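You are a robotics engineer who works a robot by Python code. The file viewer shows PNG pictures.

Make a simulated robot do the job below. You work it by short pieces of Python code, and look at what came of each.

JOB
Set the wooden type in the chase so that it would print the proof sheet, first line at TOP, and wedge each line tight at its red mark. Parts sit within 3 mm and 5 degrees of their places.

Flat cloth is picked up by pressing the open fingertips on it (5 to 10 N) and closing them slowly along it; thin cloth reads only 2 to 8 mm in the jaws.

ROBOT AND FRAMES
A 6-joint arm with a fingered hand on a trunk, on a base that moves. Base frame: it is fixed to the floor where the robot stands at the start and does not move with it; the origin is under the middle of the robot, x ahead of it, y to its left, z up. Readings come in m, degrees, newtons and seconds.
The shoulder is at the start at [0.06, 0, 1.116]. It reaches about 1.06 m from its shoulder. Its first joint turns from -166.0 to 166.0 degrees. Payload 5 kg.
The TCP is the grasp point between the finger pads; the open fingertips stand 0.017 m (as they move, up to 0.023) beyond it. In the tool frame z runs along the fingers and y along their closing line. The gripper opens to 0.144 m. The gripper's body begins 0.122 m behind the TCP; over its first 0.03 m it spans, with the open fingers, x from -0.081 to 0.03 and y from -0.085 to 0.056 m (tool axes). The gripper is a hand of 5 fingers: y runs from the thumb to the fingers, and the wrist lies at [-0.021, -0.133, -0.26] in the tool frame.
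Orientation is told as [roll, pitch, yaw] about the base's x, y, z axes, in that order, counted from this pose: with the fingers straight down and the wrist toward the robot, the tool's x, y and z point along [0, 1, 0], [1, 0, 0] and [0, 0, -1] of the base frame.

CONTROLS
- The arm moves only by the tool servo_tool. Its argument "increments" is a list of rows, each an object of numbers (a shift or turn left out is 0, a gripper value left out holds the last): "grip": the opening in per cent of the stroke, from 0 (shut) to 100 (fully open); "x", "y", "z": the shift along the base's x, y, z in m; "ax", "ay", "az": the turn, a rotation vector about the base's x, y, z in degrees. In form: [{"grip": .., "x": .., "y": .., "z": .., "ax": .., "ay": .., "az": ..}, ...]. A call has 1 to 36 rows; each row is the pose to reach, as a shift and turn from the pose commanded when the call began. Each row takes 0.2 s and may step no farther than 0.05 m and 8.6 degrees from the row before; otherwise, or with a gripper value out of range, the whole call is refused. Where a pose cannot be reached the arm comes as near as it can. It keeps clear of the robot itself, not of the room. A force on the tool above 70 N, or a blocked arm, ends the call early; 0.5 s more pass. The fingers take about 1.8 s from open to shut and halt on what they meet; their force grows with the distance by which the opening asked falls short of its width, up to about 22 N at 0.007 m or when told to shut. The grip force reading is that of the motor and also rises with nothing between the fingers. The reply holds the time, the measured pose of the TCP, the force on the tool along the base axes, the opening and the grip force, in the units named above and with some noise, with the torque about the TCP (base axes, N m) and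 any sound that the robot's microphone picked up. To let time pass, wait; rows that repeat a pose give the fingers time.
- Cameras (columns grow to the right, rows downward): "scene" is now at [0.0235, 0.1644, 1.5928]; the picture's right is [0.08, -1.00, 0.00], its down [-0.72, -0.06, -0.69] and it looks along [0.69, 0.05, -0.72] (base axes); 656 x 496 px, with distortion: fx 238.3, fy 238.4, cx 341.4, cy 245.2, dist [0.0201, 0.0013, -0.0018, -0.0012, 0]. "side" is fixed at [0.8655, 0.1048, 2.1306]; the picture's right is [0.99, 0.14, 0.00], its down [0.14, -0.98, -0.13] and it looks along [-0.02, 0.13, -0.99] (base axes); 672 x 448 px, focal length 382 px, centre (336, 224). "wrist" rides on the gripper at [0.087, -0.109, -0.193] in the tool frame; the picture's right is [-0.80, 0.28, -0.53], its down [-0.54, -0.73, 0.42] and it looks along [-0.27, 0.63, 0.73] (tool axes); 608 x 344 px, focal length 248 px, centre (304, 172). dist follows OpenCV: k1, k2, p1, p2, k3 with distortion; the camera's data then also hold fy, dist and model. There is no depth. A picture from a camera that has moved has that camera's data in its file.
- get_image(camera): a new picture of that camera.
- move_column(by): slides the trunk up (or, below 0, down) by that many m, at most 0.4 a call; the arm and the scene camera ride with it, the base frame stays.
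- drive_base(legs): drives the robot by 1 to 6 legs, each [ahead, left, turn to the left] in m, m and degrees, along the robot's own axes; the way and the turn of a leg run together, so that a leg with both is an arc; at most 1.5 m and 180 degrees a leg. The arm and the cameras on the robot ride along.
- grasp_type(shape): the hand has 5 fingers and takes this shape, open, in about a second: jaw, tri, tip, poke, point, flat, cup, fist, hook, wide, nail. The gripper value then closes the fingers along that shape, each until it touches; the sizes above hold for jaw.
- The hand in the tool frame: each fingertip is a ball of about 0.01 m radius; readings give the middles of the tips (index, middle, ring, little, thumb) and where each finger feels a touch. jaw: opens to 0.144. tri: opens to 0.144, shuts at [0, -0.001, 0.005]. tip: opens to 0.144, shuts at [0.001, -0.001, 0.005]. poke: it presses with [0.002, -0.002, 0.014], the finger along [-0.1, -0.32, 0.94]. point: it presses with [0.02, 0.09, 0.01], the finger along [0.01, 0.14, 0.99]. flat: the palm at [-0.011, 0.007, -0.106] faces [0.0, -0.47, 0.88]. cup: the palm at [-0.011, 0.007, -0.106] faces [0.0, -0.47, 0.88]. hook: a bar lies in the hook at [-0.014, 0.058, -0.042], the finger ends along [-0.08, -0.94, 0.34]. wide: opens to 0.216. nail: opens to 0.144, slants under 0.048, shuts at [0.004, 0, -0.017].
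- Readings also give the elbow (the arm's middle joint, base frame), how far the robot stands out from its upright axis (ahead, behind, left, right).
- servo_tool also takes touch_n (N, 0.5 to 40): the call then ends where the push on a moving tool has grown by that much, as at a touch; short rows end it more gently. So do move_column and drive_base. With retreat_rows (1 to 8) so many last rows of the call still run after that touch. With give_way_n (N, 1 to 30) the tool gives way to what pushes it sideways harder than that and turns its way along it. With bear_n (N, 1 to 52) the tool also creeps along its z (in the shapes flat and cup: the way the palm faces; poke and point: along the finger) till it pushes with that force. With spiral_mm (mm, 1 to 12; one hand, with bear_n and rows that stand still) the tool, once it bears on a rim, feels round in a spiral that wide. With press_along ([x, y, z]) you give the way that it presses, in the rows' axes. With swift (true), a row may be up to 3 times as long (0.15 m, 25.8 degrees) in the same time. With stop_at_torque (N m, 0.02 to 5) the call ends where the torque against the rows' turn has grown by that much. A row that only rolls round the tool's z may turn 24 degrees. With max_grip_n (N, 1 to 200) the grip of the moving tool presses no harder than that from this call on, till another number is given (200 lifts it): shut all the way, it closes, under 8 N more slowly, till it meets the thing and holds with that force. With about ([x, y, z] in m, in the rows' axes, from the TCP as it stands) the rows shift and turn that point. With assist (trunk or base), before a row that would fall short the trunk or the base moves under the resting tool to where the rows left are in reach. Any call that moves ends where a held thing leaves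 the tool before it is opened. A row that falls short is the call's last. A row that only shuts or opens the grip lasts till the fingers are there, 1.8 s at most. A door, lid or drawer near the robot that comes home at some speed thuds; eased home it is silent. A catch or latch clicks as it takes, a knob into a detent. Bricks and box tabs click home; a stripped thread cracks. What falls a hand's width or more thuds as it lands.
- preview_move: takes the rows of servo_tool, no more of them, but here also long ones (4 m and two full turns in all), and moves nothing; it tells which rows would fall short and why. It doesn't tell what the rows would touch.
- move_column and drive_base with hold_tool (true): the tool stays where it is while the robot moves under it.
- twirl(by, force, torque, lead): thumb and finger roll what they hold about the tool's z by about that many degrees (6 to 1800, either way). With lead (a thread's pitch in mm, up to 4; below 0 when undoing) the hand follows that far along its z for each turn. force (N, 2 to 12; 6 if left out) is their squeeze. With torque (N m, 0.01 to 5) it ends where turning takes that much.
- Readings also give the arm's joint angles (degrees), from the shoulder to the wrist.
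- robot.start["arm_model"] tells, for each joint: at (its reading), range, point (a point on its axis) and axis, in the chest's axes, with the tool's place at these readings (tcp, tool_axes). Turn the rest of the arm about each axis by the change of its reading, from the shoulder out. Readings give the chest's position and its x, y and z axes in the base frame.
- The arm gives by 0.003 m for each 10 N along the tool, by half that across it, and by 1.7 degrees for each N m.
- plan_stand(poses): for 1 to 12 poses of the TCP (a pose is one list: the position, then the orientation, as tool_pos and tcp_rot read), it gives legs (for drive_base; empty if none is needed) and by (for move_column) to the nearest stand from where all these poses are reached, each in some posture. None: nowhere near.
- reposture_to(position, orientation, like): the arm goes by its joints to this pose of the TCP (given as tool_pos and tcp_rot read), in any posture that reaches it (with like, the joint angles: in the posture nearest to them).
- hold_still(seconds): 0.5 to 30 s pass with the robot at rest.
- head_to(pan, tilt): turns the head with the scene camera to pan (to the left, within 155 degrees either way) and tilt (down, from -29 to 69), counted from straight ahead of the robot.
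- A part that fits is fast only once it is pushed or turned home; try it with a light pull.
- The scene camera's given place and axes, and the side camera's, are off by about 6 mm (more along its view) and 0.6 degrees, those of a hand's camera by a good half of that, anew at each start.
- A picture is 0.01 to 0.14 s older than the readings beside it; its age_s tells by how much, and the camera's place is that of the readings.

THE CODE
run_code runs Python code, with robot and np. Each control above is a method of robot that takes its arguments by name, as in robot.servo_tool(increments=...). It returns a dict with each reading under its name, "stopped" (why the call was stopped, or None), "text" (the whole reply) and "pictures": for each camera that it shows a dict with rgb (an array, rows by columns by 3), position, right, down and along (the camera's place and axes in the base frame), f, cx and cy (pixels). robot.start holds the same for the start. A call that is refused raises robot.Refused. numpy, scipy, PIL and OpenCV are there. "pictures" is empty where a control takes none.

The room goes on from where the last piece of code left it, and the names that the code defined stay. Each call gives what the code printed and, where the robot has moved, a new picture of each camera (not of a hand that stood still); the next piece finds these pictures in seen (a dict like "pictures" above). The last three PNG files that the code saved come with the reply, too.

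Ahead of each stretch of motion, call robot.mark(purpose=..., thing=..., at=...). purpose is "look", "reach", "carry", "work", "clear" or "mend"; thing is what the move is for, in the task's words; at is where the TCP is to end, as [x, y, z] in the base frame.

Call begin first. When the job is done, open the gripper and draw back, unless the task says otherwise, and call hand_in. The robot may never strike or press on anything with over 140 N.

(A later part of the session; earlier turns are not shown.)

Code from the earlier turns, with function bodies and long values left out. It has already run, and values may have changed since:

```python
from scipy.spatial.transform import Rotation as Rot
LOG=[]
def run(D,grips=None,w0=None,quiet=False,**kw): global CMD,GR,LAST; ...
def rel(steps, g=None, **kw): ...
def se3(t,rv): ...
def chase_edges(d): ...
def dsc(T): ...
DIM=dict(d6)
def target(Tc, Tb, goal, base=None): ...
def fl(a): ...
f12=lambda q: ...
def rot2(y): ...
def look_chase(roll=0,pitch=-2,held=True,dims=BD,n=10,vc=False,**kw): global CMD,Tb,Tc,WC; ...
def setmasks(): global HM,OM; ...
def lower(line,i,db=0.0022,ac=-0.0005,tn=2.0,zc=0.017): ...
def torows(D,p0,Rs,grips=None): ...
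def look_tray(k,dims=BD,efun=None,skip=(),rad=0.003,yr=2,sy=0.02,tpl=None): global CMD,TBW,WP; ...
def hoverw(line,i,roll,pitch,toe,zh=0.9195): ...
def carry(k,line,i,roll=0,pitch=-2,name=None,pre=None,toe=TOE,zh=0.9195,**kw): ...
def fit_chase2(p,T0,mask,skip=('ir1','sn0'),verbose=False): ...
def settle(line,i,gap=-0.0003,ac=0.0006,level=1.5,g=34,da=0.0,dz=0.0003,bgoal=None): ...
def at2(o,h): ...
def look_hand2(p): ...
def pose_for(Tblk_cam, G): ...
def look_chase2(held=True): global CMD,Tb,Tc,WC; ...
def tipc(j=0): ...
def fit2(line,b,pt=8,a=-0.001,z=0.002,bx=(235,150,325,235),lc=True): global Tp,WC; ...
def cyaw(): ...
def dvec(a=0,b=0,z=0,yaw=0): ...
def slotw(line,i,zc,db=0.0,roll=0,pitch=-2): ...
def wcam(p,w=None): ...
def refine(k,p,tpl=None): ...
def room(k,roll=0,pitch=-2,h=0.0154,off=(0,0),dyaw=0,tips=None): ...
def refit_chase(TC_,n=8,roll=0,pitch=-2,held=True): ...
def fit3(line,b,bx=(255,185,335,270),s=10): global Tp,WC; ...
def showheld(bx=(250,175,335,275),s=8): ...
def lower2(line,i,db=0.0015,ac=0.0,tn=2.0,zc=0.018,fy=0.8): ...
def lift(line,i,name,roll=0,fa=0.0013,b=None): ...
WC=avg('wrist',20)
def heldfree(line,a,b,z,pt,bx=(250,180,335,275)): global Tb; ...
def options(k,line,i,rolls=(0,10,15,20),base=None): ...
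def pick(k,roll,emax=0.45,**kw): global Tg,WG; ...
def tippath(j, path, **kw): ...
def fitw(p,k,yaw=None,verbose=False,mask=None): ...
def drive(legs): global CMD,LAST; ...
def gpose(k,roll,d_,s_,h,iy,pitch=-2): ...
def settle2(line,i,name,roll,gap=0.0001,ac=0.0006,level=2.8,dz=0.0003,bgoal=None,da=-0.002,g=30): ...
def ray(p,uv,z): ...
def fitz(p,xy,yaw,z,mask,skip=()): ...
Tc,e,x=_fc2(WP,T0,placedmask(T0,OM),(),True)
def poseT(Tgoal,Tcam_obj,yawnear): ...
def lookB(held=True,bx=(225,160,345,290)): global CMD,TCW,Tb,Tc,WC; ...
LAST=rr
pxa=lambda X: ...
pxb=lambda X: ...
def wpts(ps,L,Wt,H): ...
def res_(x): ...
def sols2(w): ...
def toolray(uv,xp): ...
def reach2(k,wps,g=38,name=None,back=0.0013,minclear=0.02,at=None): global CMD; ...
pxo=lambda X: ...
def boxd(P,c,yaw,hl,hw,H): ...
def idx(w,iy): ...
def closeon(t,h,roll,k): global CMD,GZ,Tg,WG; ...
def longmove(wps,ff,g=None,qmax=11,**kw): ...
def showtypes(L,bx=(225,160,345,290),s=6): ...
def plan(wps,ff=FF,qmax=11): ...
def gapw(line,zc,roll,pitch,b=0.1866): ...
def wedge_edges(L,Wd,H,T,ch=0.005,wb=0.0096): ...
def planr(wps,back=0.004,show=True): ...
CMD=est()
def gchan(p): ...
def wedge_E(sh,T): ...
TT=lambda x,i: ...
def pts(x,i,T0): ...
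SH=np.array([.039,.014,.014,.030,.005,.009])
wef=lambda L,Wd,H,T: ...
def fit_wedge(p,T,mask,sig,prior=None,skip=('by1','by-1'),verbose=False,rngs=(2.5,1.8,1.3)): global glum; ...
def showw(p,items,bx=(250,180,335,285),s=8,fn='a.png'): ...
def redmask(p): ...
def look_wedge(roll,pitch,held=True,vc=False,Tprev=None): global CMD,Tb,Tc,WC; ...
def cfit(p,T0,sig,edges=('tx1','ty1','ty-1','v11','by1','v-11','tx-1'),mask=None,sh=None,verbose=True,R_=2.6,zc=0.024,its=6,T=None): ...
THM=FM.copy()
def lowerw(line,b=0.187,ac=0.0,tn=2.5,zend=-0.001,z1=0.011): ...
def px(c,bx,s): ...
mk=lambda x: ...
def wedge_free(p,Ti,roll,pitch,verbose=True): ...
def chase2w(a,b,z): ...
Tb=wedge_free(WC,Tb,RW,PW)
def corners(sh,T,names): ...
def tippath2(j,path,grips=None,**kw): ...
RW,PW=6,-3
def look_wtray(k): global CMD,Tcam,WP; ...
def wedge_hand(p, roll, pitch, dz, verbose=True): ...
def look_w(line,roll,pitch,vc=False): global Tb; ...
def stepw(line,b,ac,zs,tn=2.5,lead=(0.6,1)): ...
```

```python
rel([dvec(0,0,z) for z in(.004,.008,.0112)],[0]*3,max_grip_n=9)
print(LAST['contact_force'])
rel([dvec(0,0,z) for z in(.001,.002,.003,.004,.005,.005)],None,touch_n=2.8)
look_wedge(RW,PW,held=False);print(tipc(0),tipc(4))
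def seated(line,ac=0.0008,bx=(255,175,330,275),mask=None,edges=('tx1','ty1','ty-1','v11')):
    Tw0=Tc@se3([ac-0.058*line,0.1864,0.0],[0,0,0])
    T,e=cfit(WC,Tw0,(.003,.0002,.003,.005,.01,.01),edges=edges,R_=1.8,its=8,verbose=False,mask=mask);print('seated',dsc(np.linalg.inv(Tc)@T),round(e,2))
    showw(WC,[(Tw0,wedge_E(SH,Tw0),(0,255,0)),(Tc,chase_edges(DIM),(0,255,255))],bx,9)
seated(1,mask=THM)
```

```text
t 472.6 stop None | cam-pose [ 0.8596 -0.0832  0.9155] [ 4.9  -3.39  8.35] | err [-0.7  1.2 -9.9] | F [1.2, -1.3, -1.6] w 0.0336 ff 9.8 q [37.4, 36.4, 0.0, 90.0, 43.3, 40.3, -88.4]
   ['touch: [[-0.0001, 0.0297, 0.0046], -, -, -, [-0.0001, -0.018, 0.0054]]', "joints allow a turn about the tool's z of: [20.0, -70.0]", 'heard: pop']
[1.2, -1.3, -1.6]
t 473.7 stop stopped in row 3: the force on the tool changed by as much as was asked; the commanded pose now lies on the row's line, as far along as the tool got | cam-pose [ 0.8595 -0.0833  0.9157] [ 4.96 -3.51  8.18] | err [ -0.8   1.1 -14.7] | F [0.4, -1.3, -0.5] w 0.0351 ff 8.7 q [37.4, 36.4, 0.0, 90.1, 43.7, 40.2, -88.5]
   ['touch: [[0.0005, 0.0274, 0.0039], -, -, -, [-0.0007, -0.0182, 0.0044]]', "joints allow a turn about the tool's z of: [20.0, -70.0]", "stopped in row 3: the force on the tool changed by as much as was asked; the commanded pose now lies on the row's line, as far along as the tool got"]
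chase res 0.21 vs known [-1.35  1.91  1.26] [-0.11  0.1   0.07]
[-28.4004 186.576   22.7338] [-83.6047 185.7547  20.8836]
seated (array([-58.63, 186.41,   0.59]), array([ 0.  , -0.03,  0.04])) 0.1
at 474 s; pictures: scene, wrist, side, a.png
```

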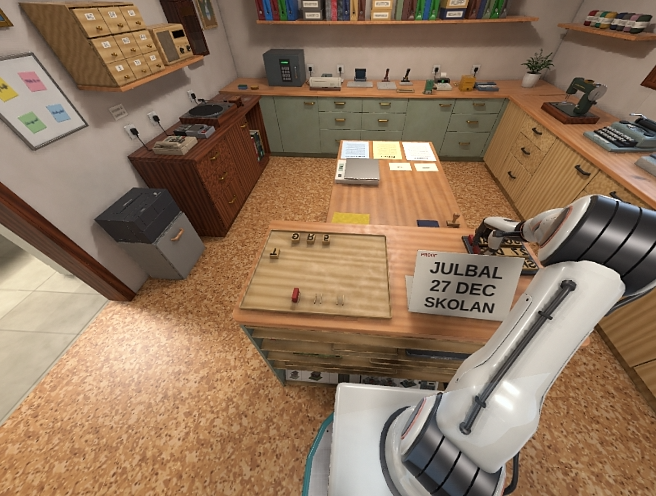

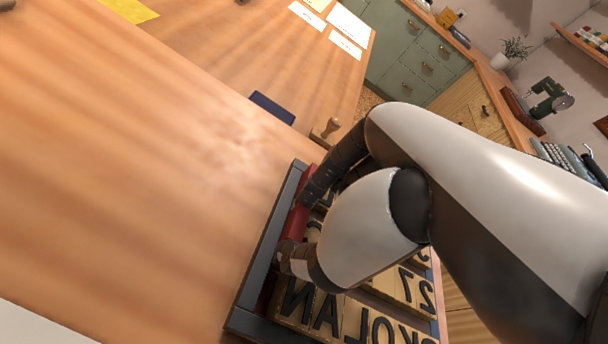

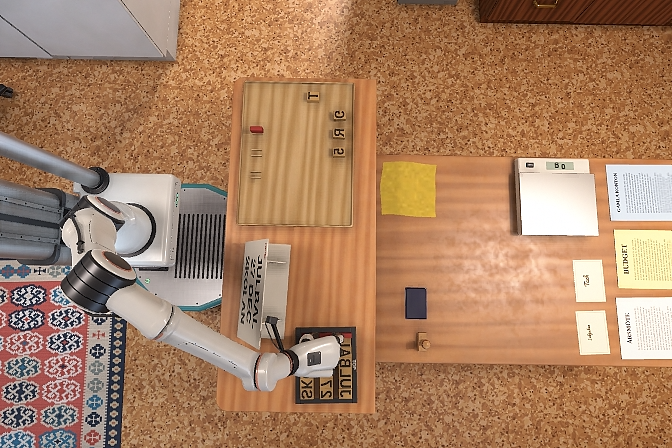

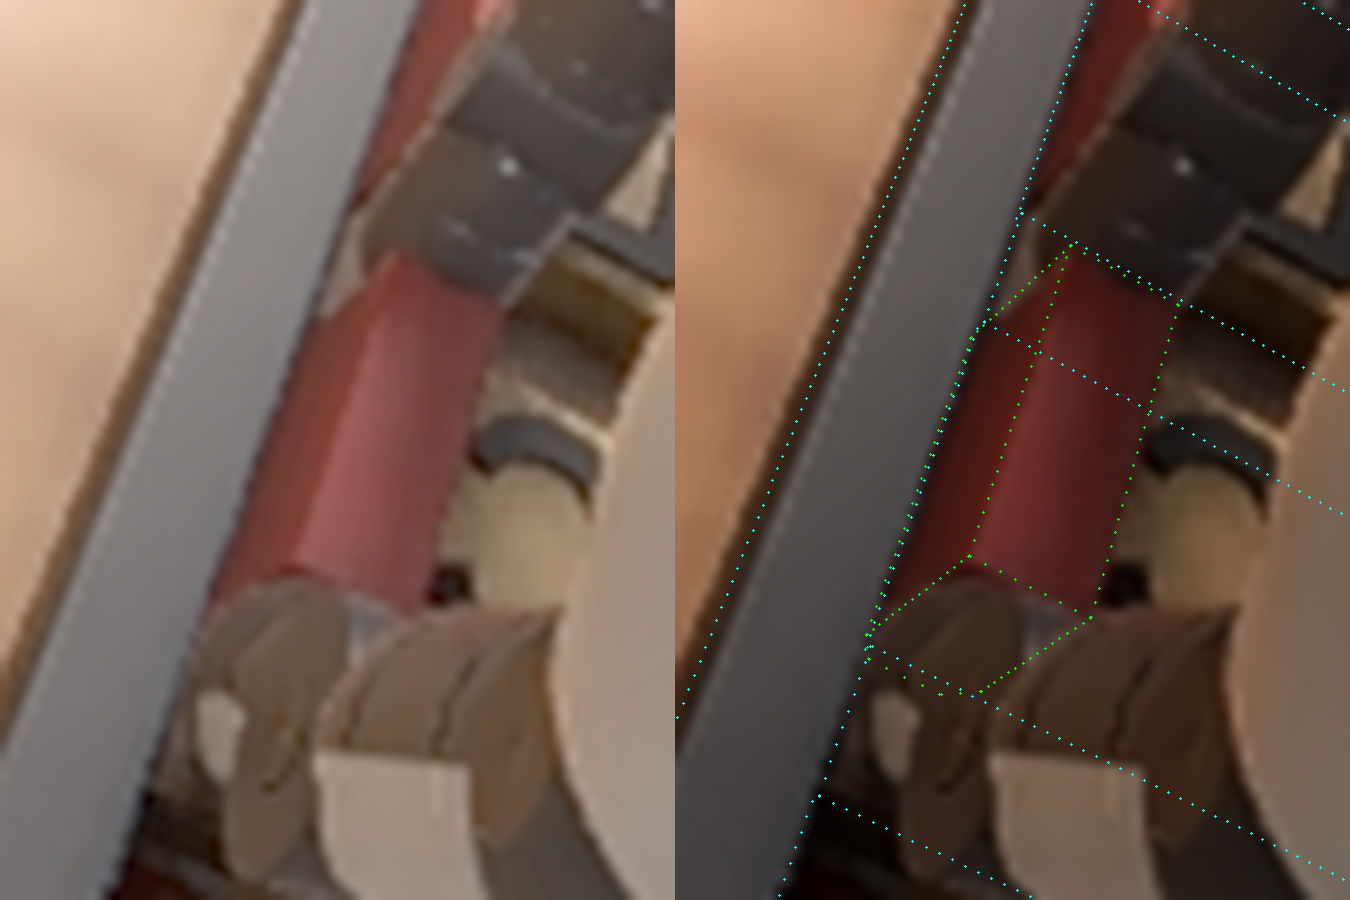

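```python
robot.mark(purpose='mend',thing='wedge',at=fl(CMD[:3]+[0,0,.004]))
print([(l[1]['contact_force'],l[1]['wrist_torque']) for l in LOG[-4:]])
rel([dvec(0,0,0)],[29])
rel([dvec(0,.0005,.002),dvec(0,.001,.0042),dvec(0,.001,.0042)])
look_wedge(RW,PW,held=False);print(tipc(0),tipc(4),LAST['wrist_torque']);seated(1,mask=THM,bx=(255,150,335,275))
```

```text
[([1.1, -0.6, 0.7], [0.03, -0.02, 0.03]), ([-4.0, 1.2, 15.1], [0.09, -0.48, 0.05]), ([1.2, -1.3, -1.6], [0.07, -0.2, -0.02]), ([0.4, -1.3, -0.5], [0.01, -0.11, -0.05])]
t 475.0 stop None | cam-pose [ 0.8588 -0.0833  0.9166] [ 4.85 -3.68  8.21] | err [-0.8  0.2  1.3] | F [-2.4, -2.4, 2.0] w 0.0414 ff 0.1 q [37.5, 36.2, 0.0, 90.3, 43.7, 40.2, -88.5]
   ['mean force: [-1.3, -0.96, 1.34]', 'touch: [[0.0014, 0.0381, 0.0012], -, -, -, [-0.0093, -0.0367, 0.0099]]', "joints allow a turn about the tool's z of: [20.0, -70.0]"]
t 475.9 stop None | cam-pose [ 0.8588 -0.0817  0.9205] [ 4.92 -3.31  8.28] | err [-0.6  0.8  1. ] | F [-1.2, 0.6, 1.2] w 0.0417 ff 0.1 q [37.4, 35.9, 0.0, 90.2, 42.7, 40.5, -87.6]
   ['touch: [[0.001, 0.0477, 0.0004], -, -, -, -]', "joints allow a turn about the tool's z of: [20.0, -80.0]"]
chase res 0.19 vs known [-1.32  1.41  1.44] [-0.13  0.04  0.04]
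[-25.0391 188.0044  27.7797] [-87.5132 186.6166  25.2097] [-0.03, -0.04, 0.02]
seated (array([-57.99, 186.38,   1.23]), array([-0.04, -0.04, -0.25])) 0.09
at 476 s; pictures: scene, wrist, side, a.png
```

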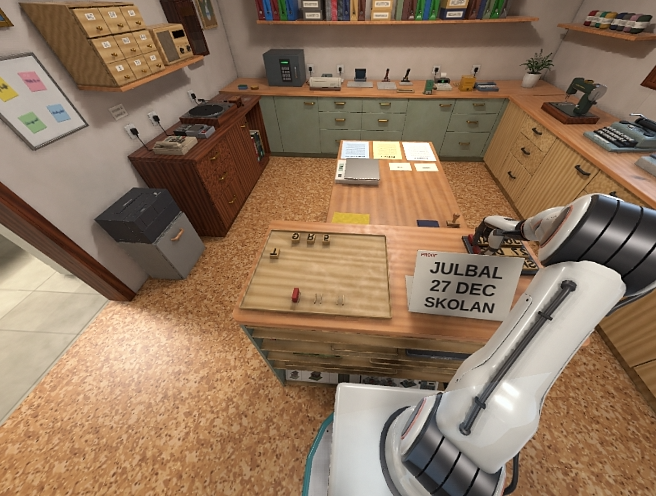

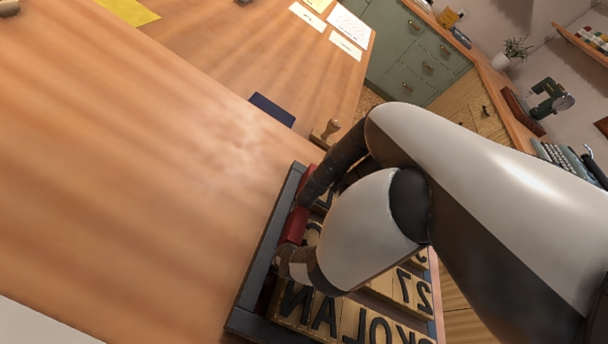

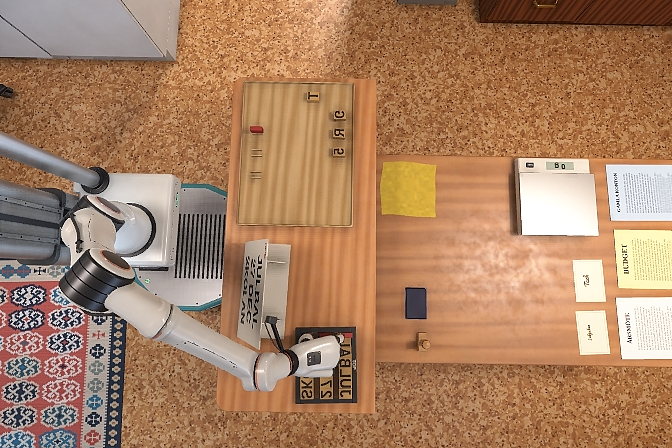

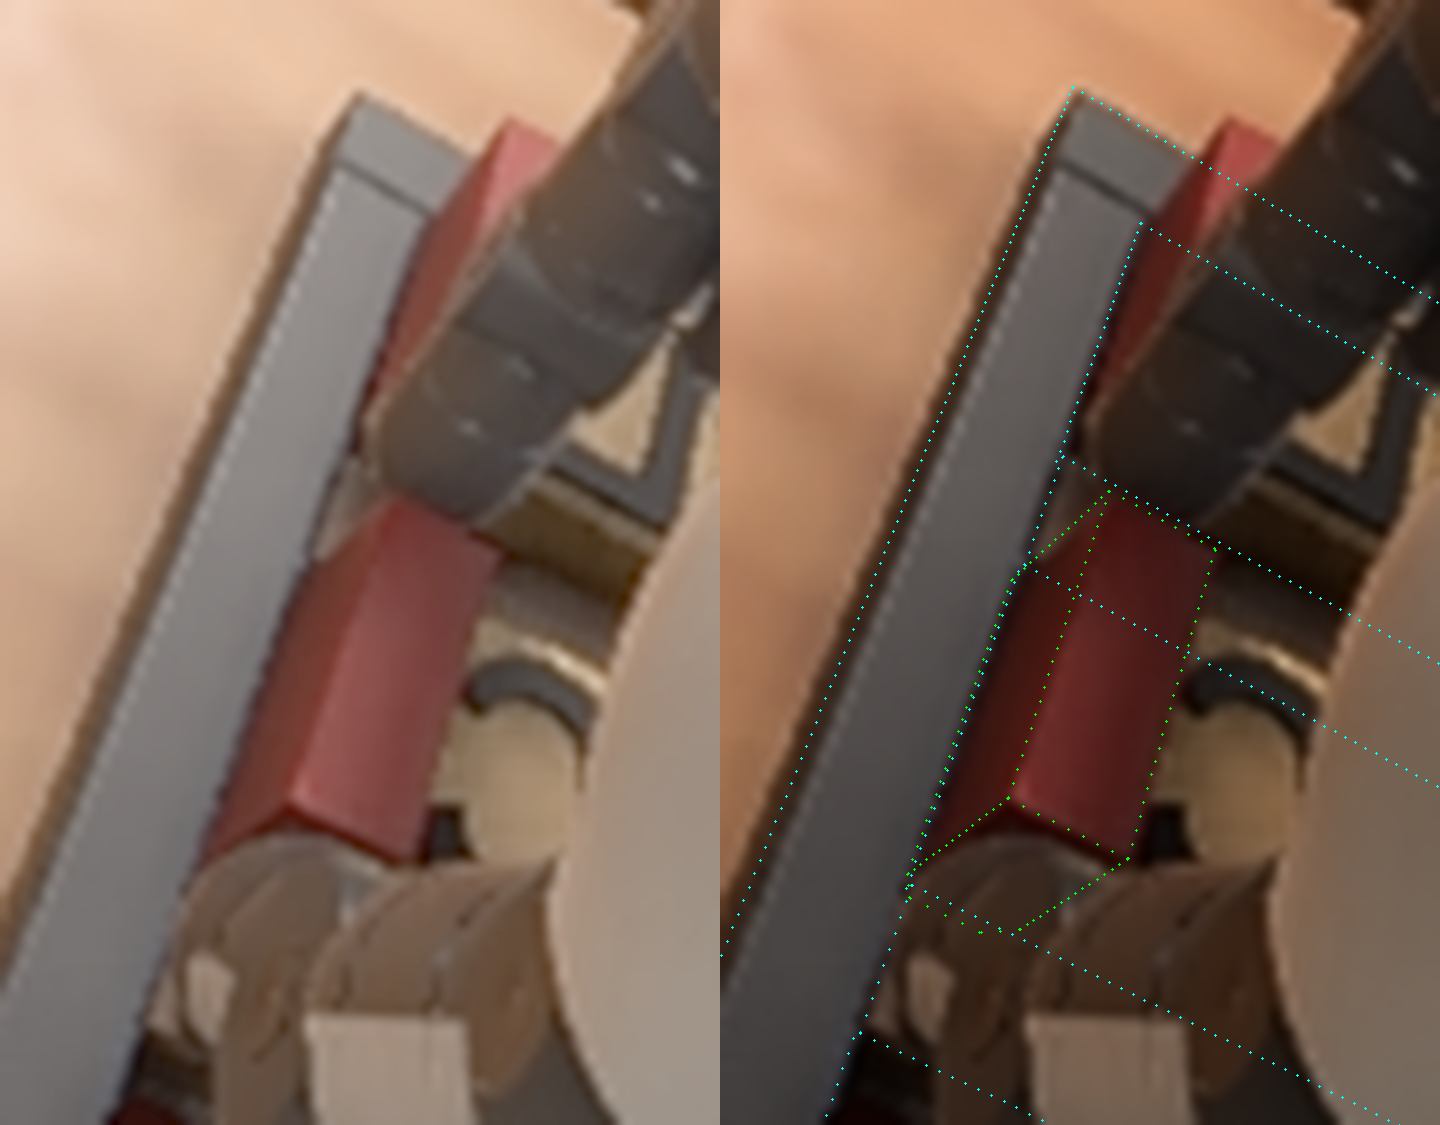

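```python
rel([dvec(-.0005,-.0003,-.0012)],[0],max_grip_n=9)
print(LAST['wrist_torque'])
rel([dvec(0,0,z) for z in(.001,.002,.003,.004,.005,.006,.006)],None,touch_n=2.8)
look_wedge(RW,PW,held=False);print(tipc(0),tipc(4),LAST['wrist_torque']);seated(1,mask=THM,bx=(255,150,335,275))
```

```text
t 476.7 stop None | cam-pose [ 0.8587 -0.0835  0.9186] [ 4.96 -3.34  8.26] | err [ 0.3 -0.6 -0.5] | F [1.5, 0.1, 0.8] w 0.0387 ff 8.8 q [37.4, 36.0, 0.0, 90.2, 42.9, 40.5, -87.9]
   ['touch: [[0.0005, 0.0249, 0.0055], -, -, -, [-0.0001, -0.0176, 0.0044]]', "joints allow a turn about the tool's z of: [20.0, -70.0]"]
[0.02, -0.03, -0.02]
t 478.1 stop stopped in row 4: the force on the tool changed by as much as was asked; the commanded pose now lies on the row's line, as far along as the tool got | cam-pose [ 0.8589 -0.0817  0.9175] [ 4.95 -3.29  8.28] | err [ 0.5  1.2 -7.7] | F [2.8, -0.4, 0.6] w 0.0363 ff 8.8 q [37.3, 36.0, 0.0, 90.2, 42.8, 40.5, -87.7]
   ['touch: [[-0.0003, 0.0229, 0.0047], -, -, -, [-0.0003, -0.0176, 0.0045]]', "joints allow a turn about the tool's z of: [20.0, -70.0]", "stopped in row 4: the force on the tool changed by as much as was asked; the commanded pose now lies on the row's line, as far along as the tool got"]
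chase res 0.15 vs known [-1.37  1.19  0.15] [-0.03  0.1   0.05]
[-27.7943 187.6049  25.3054] [-83.6633 187.5455  24.8415] [0.0, -0.04, 0.03]
seated (array([-59.21, 186.43,   0.65]), array([ 0.05, -0.03,  0.3 ])) 0.11
at 478 s; pictures: scene, wrist, side, a.png
```

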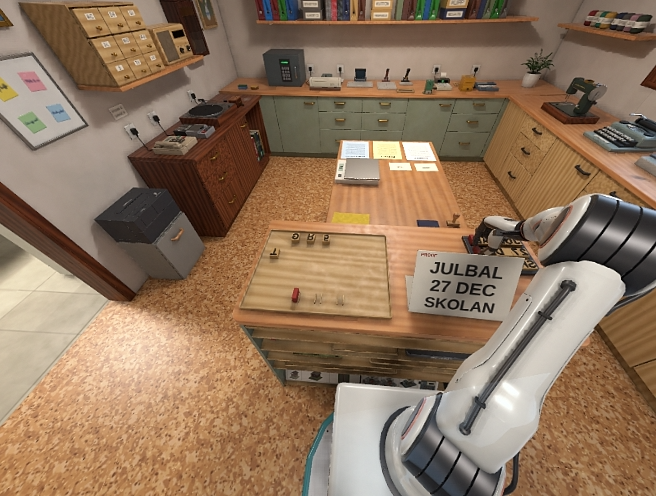

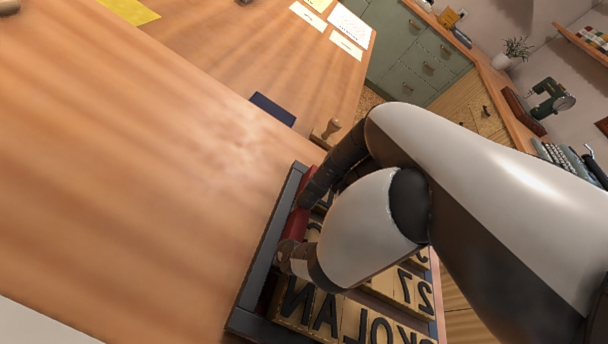

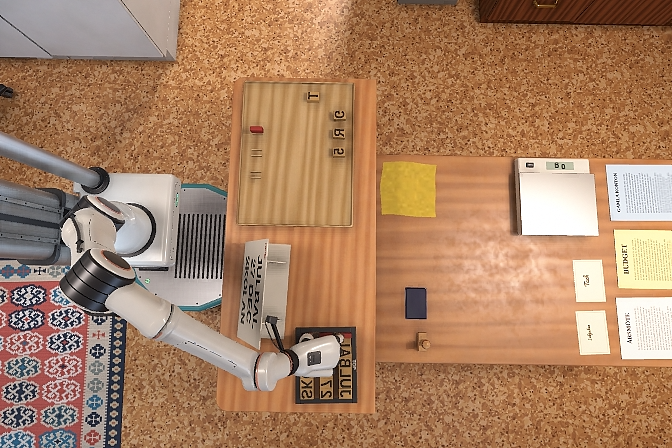

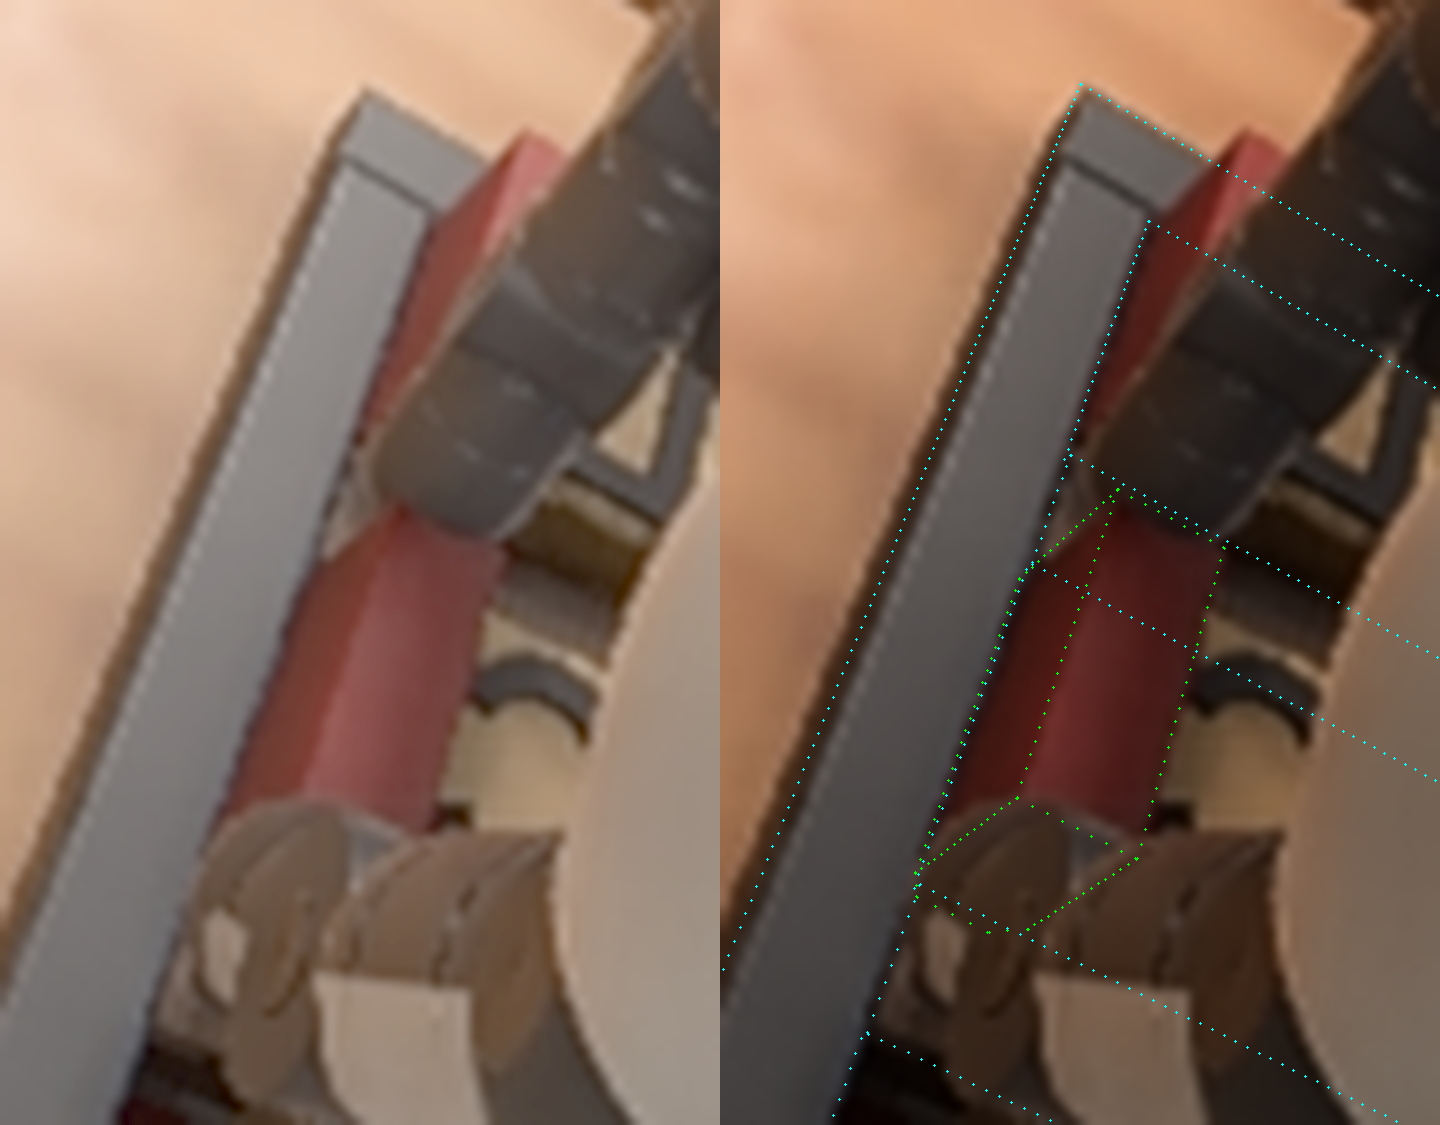

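```python
rel([dvec(.0012,0,.0005),dvec(.0018,0,.001),dvec(.0018,0,.001),dvec(.0018,0,.001)])
rel([dvec(0,0,z) for z in(.0015,.003,.0045,.006,.0075,.009)],None,touch_n=4.5)
look_wedge(RW,PW,held=False);print(tipc(0),tipc(4),LAST['wrist_torque'])
def seated2(bx=(255,150,335,275)):
    Ts=[Tc@se3([0.0008-0.058*l,0.1864,0.0],[0,0,0]) for l in (0,1)]
    showw(WC,[(T,wedge_E(SH,T),(0,255,0)) for T in Ts]+[(Tc,chase_edges(DIM),(0,255,255))],bx,9)
seated2()
```

```text
t 478.9 stop None | cam-pose [ 0.8605 -0.0821  0.918 ] [ 4.91 -3.2   8.43] | err [-0.3  0.  -0.7] | F [-1.4, 1.3, -1.3] w 0.0363 ff 9.0 q [37.3, 36.2, 0.0, 89.8, 42.3, 40.7, -87.3]
   ['mean force: [-0.8, 1.21, -1.35]', 'touch: [[-0.0004, 0.0215, 0.0052], -, -, -, [0.0002, -0.0178, 0.0048]]', "joints allow a turn about the tool's z of: [20.0, -70.0]"]
t 480.1 stop stopped in row 3: the force on the tool changed by as much as was asked; the commanded pose now lies on the row's line, as far along as the tool got | cam-pose [ 0.8594 -0.0818  0.9206] [ 4.92 -3.32  8.26] | err [-1.4  0.3 -7.2] | F [0.1, -0.3, 0.2] w 0.036 ff 8.7 q [37.2, 36.0, 0.0, 89.9, 42.5, 40.6, -87.3]
   ['touch: [[0.0002, 0.0206, 0.0051], -, -, -, [0.0005, -0.0176, 0.0042]]', "joints allow a turn about the tool's z of: [20.0, -70.0]", "stopped in row 3: the force on the tool changed by as much as was asked; the commanded pose now lies on the row's line, as far along as the tool got"]
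chase res 0.20 vs known [-1.55  1.67  0.84] [-0.11  0.09  0.04]
[-27.4831 186.4476  27.8576] [-84.2476 186.9819  25.6291] [0.0, 0.02, 0.01]
at 480 s; pictures: scene, wrist, side, a.png
```

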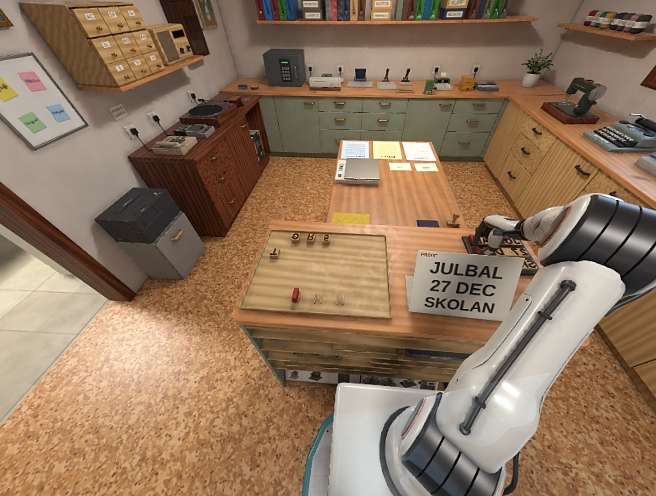

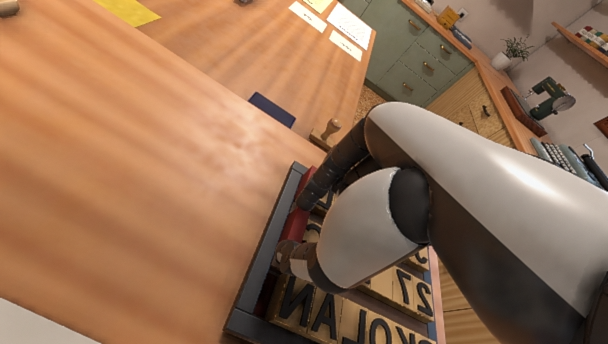

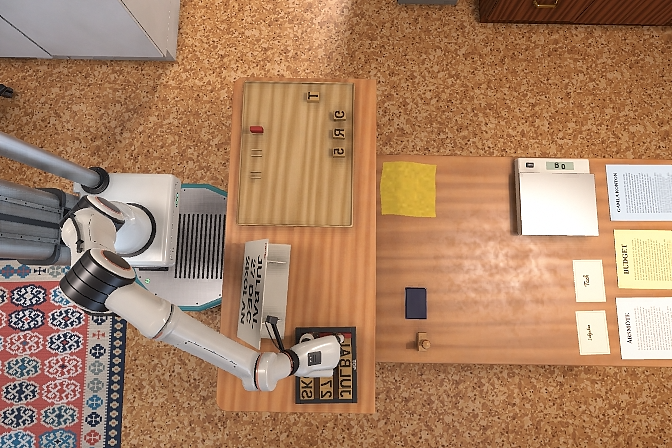

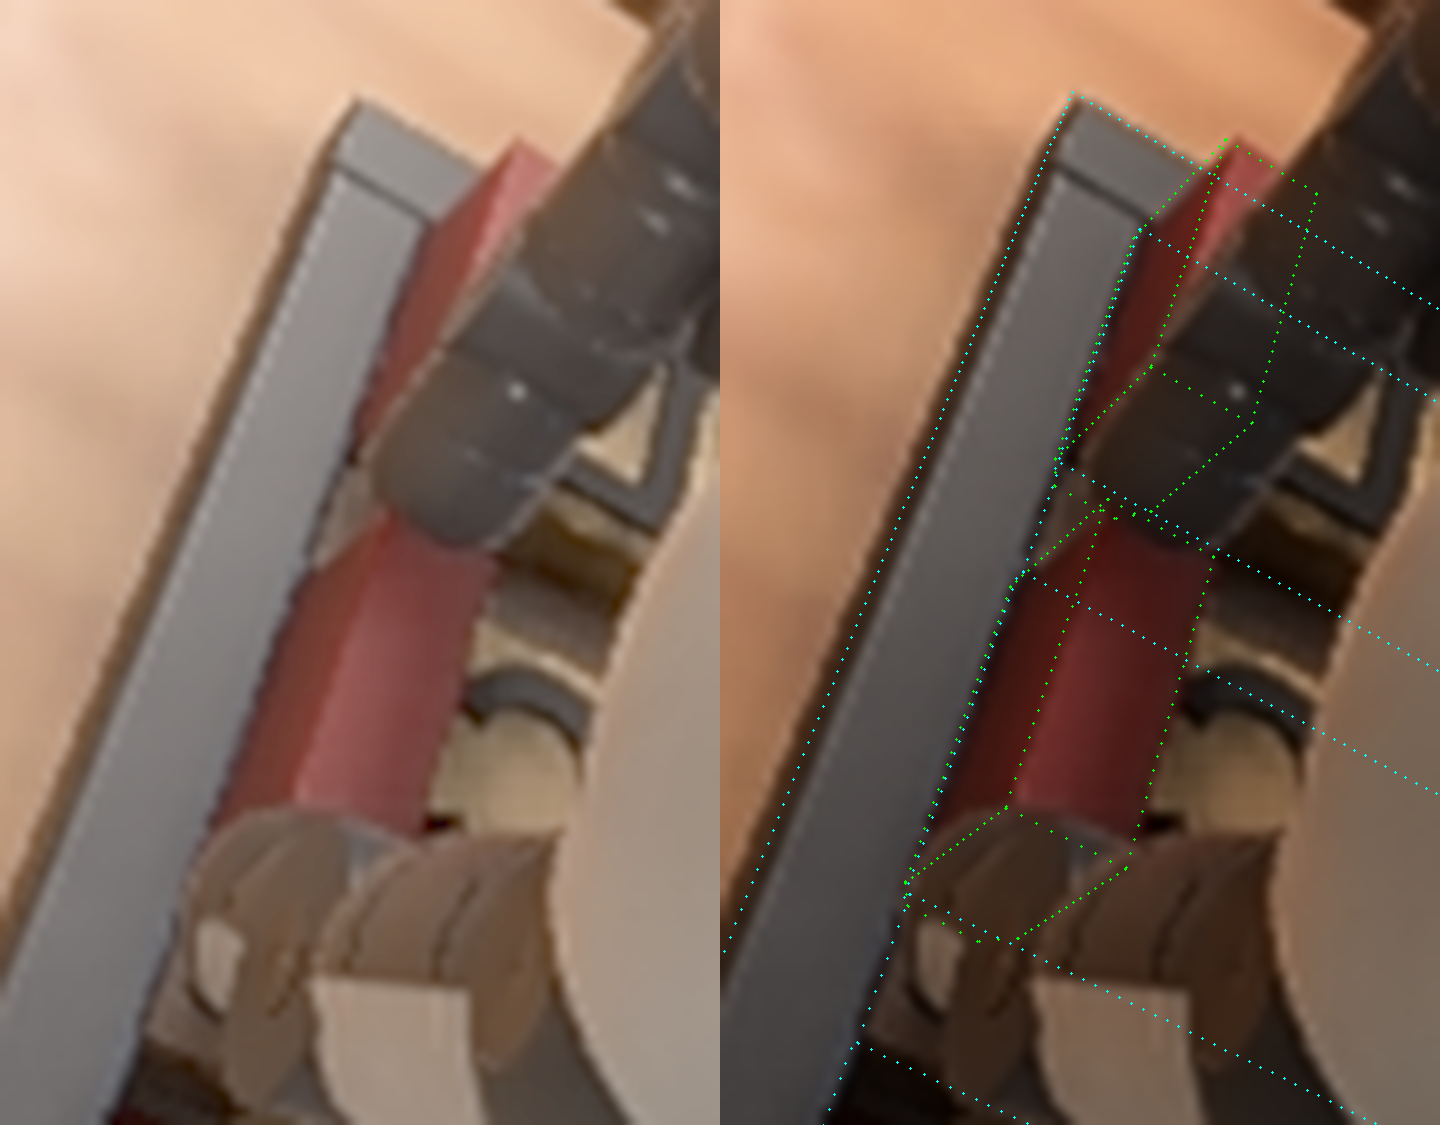

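```python
WEDGED=[0,1]
robot.mark(purpose='mend',thing='wedge',at=fl(CMD[:3]+dvec(.09,0,.015)[:3]))
rel([dvec(-.0005,0,0.0005)],[29])
look_wedge(RW,PW,held=False);print(tipc(0),tipc(4))
tippath2(4,[(-87.5,187,33,0),(-85,187,46,0),(-70,187,53,0),(-38,186.7,55,0.5),(-8,186.4,53,1),(3,186.3,49,1.5),(3.5,186.3,47,1.5)],[29,30,31,32,33,33,33],purpose='mend')
look_wedge(RW,PW,held=False);print(tipc(0),tipc(4));seated2((225,215,320,344))
```

```text
t 481.2 stop None | cam-pose [ 0.8606 -0.0818  0.9203] [ 4.95 -3.37  8.32] | err [1.5 0.3 0. ] | F [-1.8, 0.7, 1.3] w 0.0393 ff 0.1 q [37.3, 36.0, 0.0, 89.9, 42.6, 40.6, -87.5]
   ['touch: [[0.0004, 0.0375, 0.0042], -, -, -, -]', "joints allow a turn about the tool's z of: [20.0, -70.0]"]
chase res 0.15 vs known [-0.83  1.88  0.63] [-0.11  0.1   0.03]
[-26.9363 186.6725  27.6421] [-86.6379 186.3287  25.7927]
ik 0.0001 (np.float64(0.034577070683230356), 'arm4')
t 483.2 stop None | cam-pose [ 0.9472 -0.0694  0.9409] [ 4.86 -1.54  8.48] | err [-2.3 -0.8  0.7] | F [-0.6, -0.9, 1.0] w 0.0484 ff 0.1 q [32.1, 46.5, 0.0, 68.1, 26.1, 46.9, -68.8]
   ["joints allow a turn about the tool's z of: [20.0, -40.0]"]
chase res 0.07 vs known [ 0.24  0.99 -0.23] [-0.15  0.2  -0.2 ]
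[ 63.9146 185.8299  49.3982] [ -5.1879 186.4304  48.4678]
at 483 s; pictures: scene, wrist, side, a.png
```

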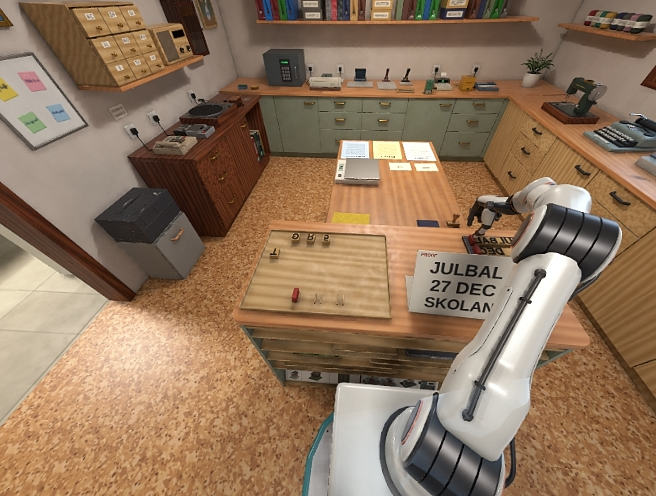

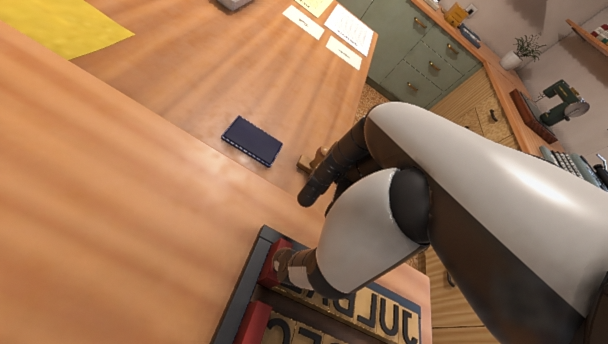

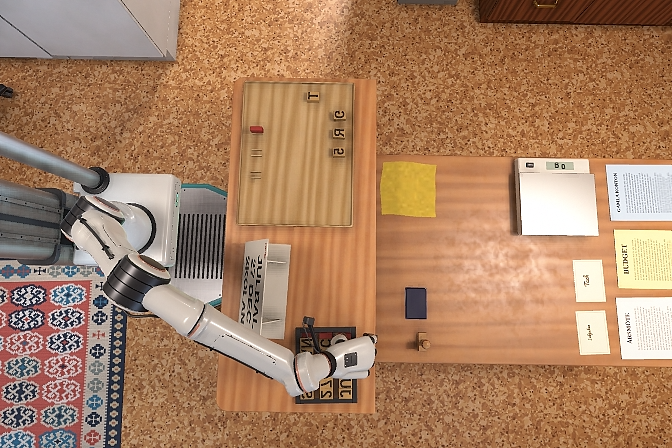

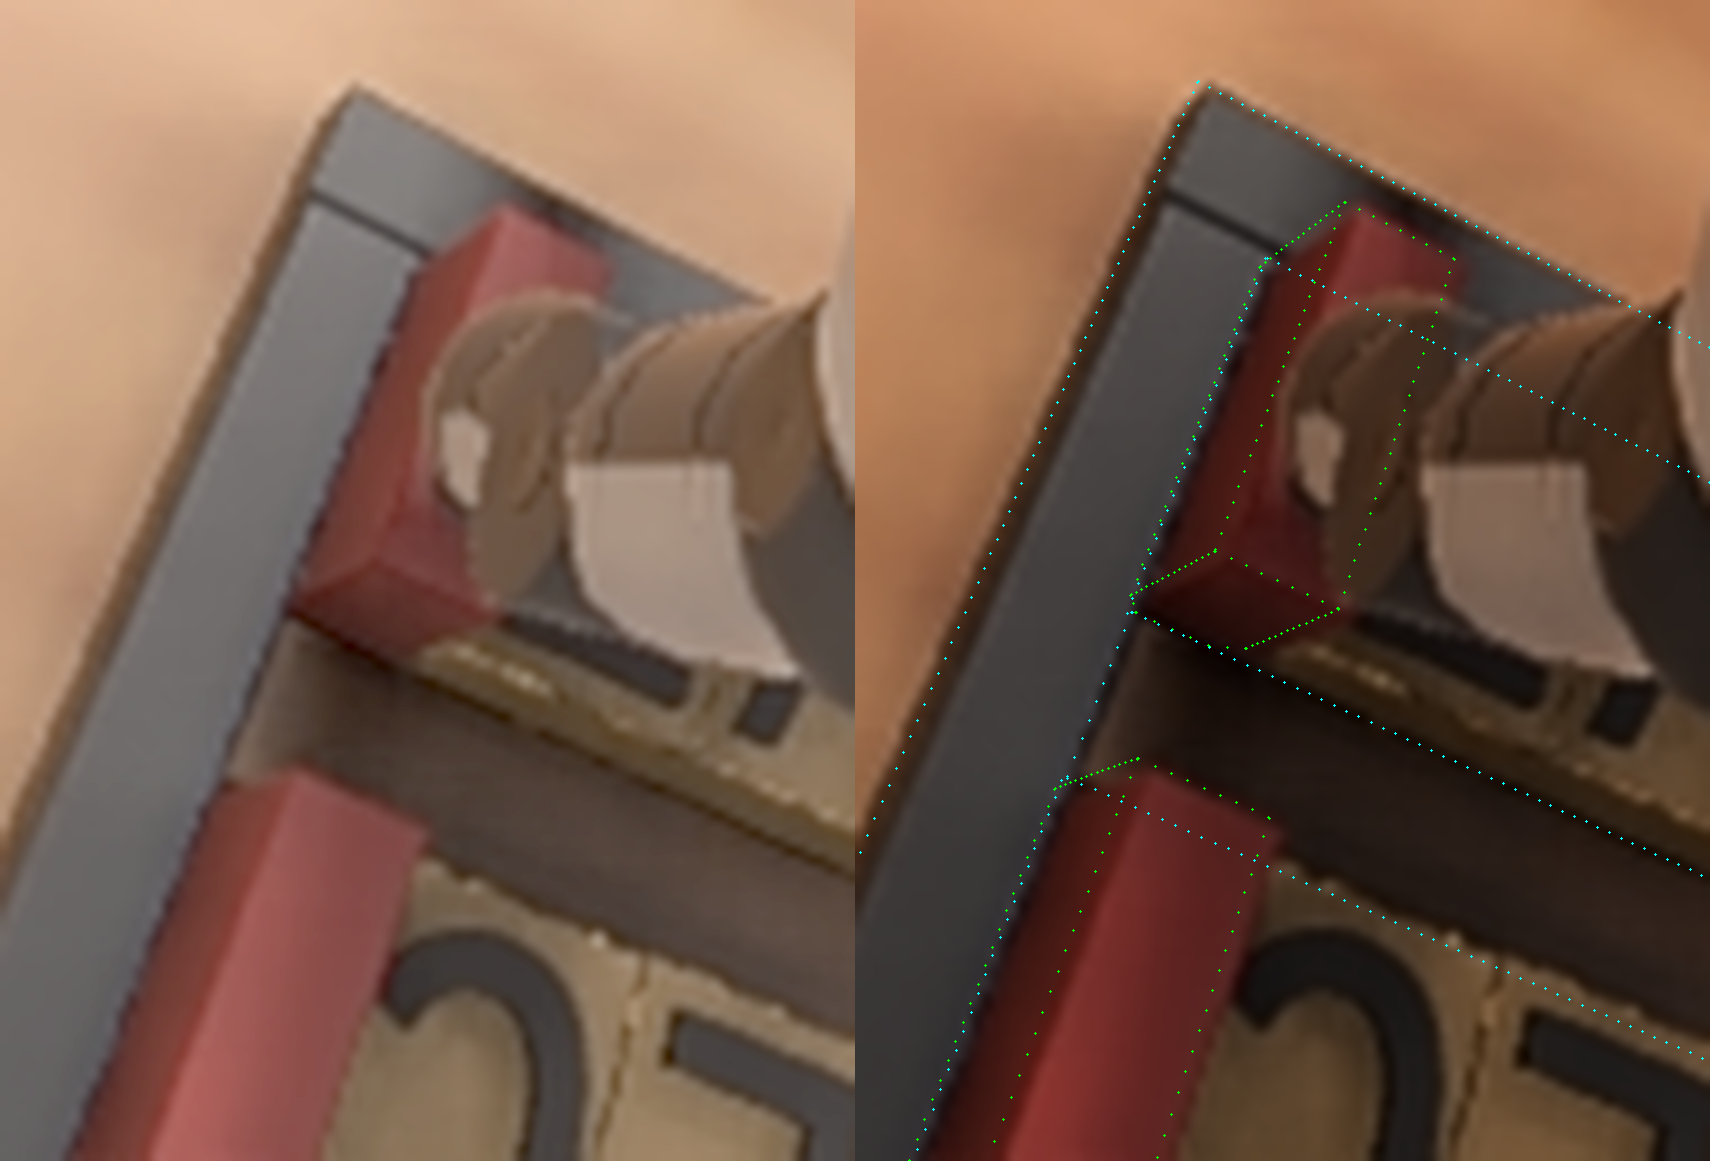

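```python
rel([dvec(a_,-.0003,-z) for a_,z in((.005,.002),(.0078,.005),(.008,.008),(.008,.011),(.008,.014),(.008,.0165),(.008,.019),(.008,.021),(.008,.021))],None,touch_n=24)
print(LAST['wrist_torque'],LAST['fingertips'][4])
look_wedge(RW,PW,held=False);print(tipc(0),tipc(4));seated2((225,215,320,344))
```

```text
t 485.5 stop None | cam-pose [ 0.956  -0.0678  0.933 ] [ 4.44 -0.74  8.16] | err [ 0.4  1.1 13.3] | F [-1.9, -0.3, 22.1] w 0.0494 ff 0.1 q [31.5, 48.9, 0.0, 64.9, 23.4, 47.5, -66.1]
   ['touch: [-, -, -, -, [-0.0055, -0.0383, 0.017]]', "joints allow a turn about the tool's z of: [20.0, -40.0]", 'heard: snap']
[-0.19, 0.88, 0.01] [0.0002, -0.0354, 0.0038]
chase res 0.07 vs known [0.34 0.88 0.19] [-0.22  0.19 -0.25]
[ 72.4623 185.4411  40.9461] [  3.3571 186.3594  40.9837]
at 486 s; pictures: scene, wrist, side, a.png
```

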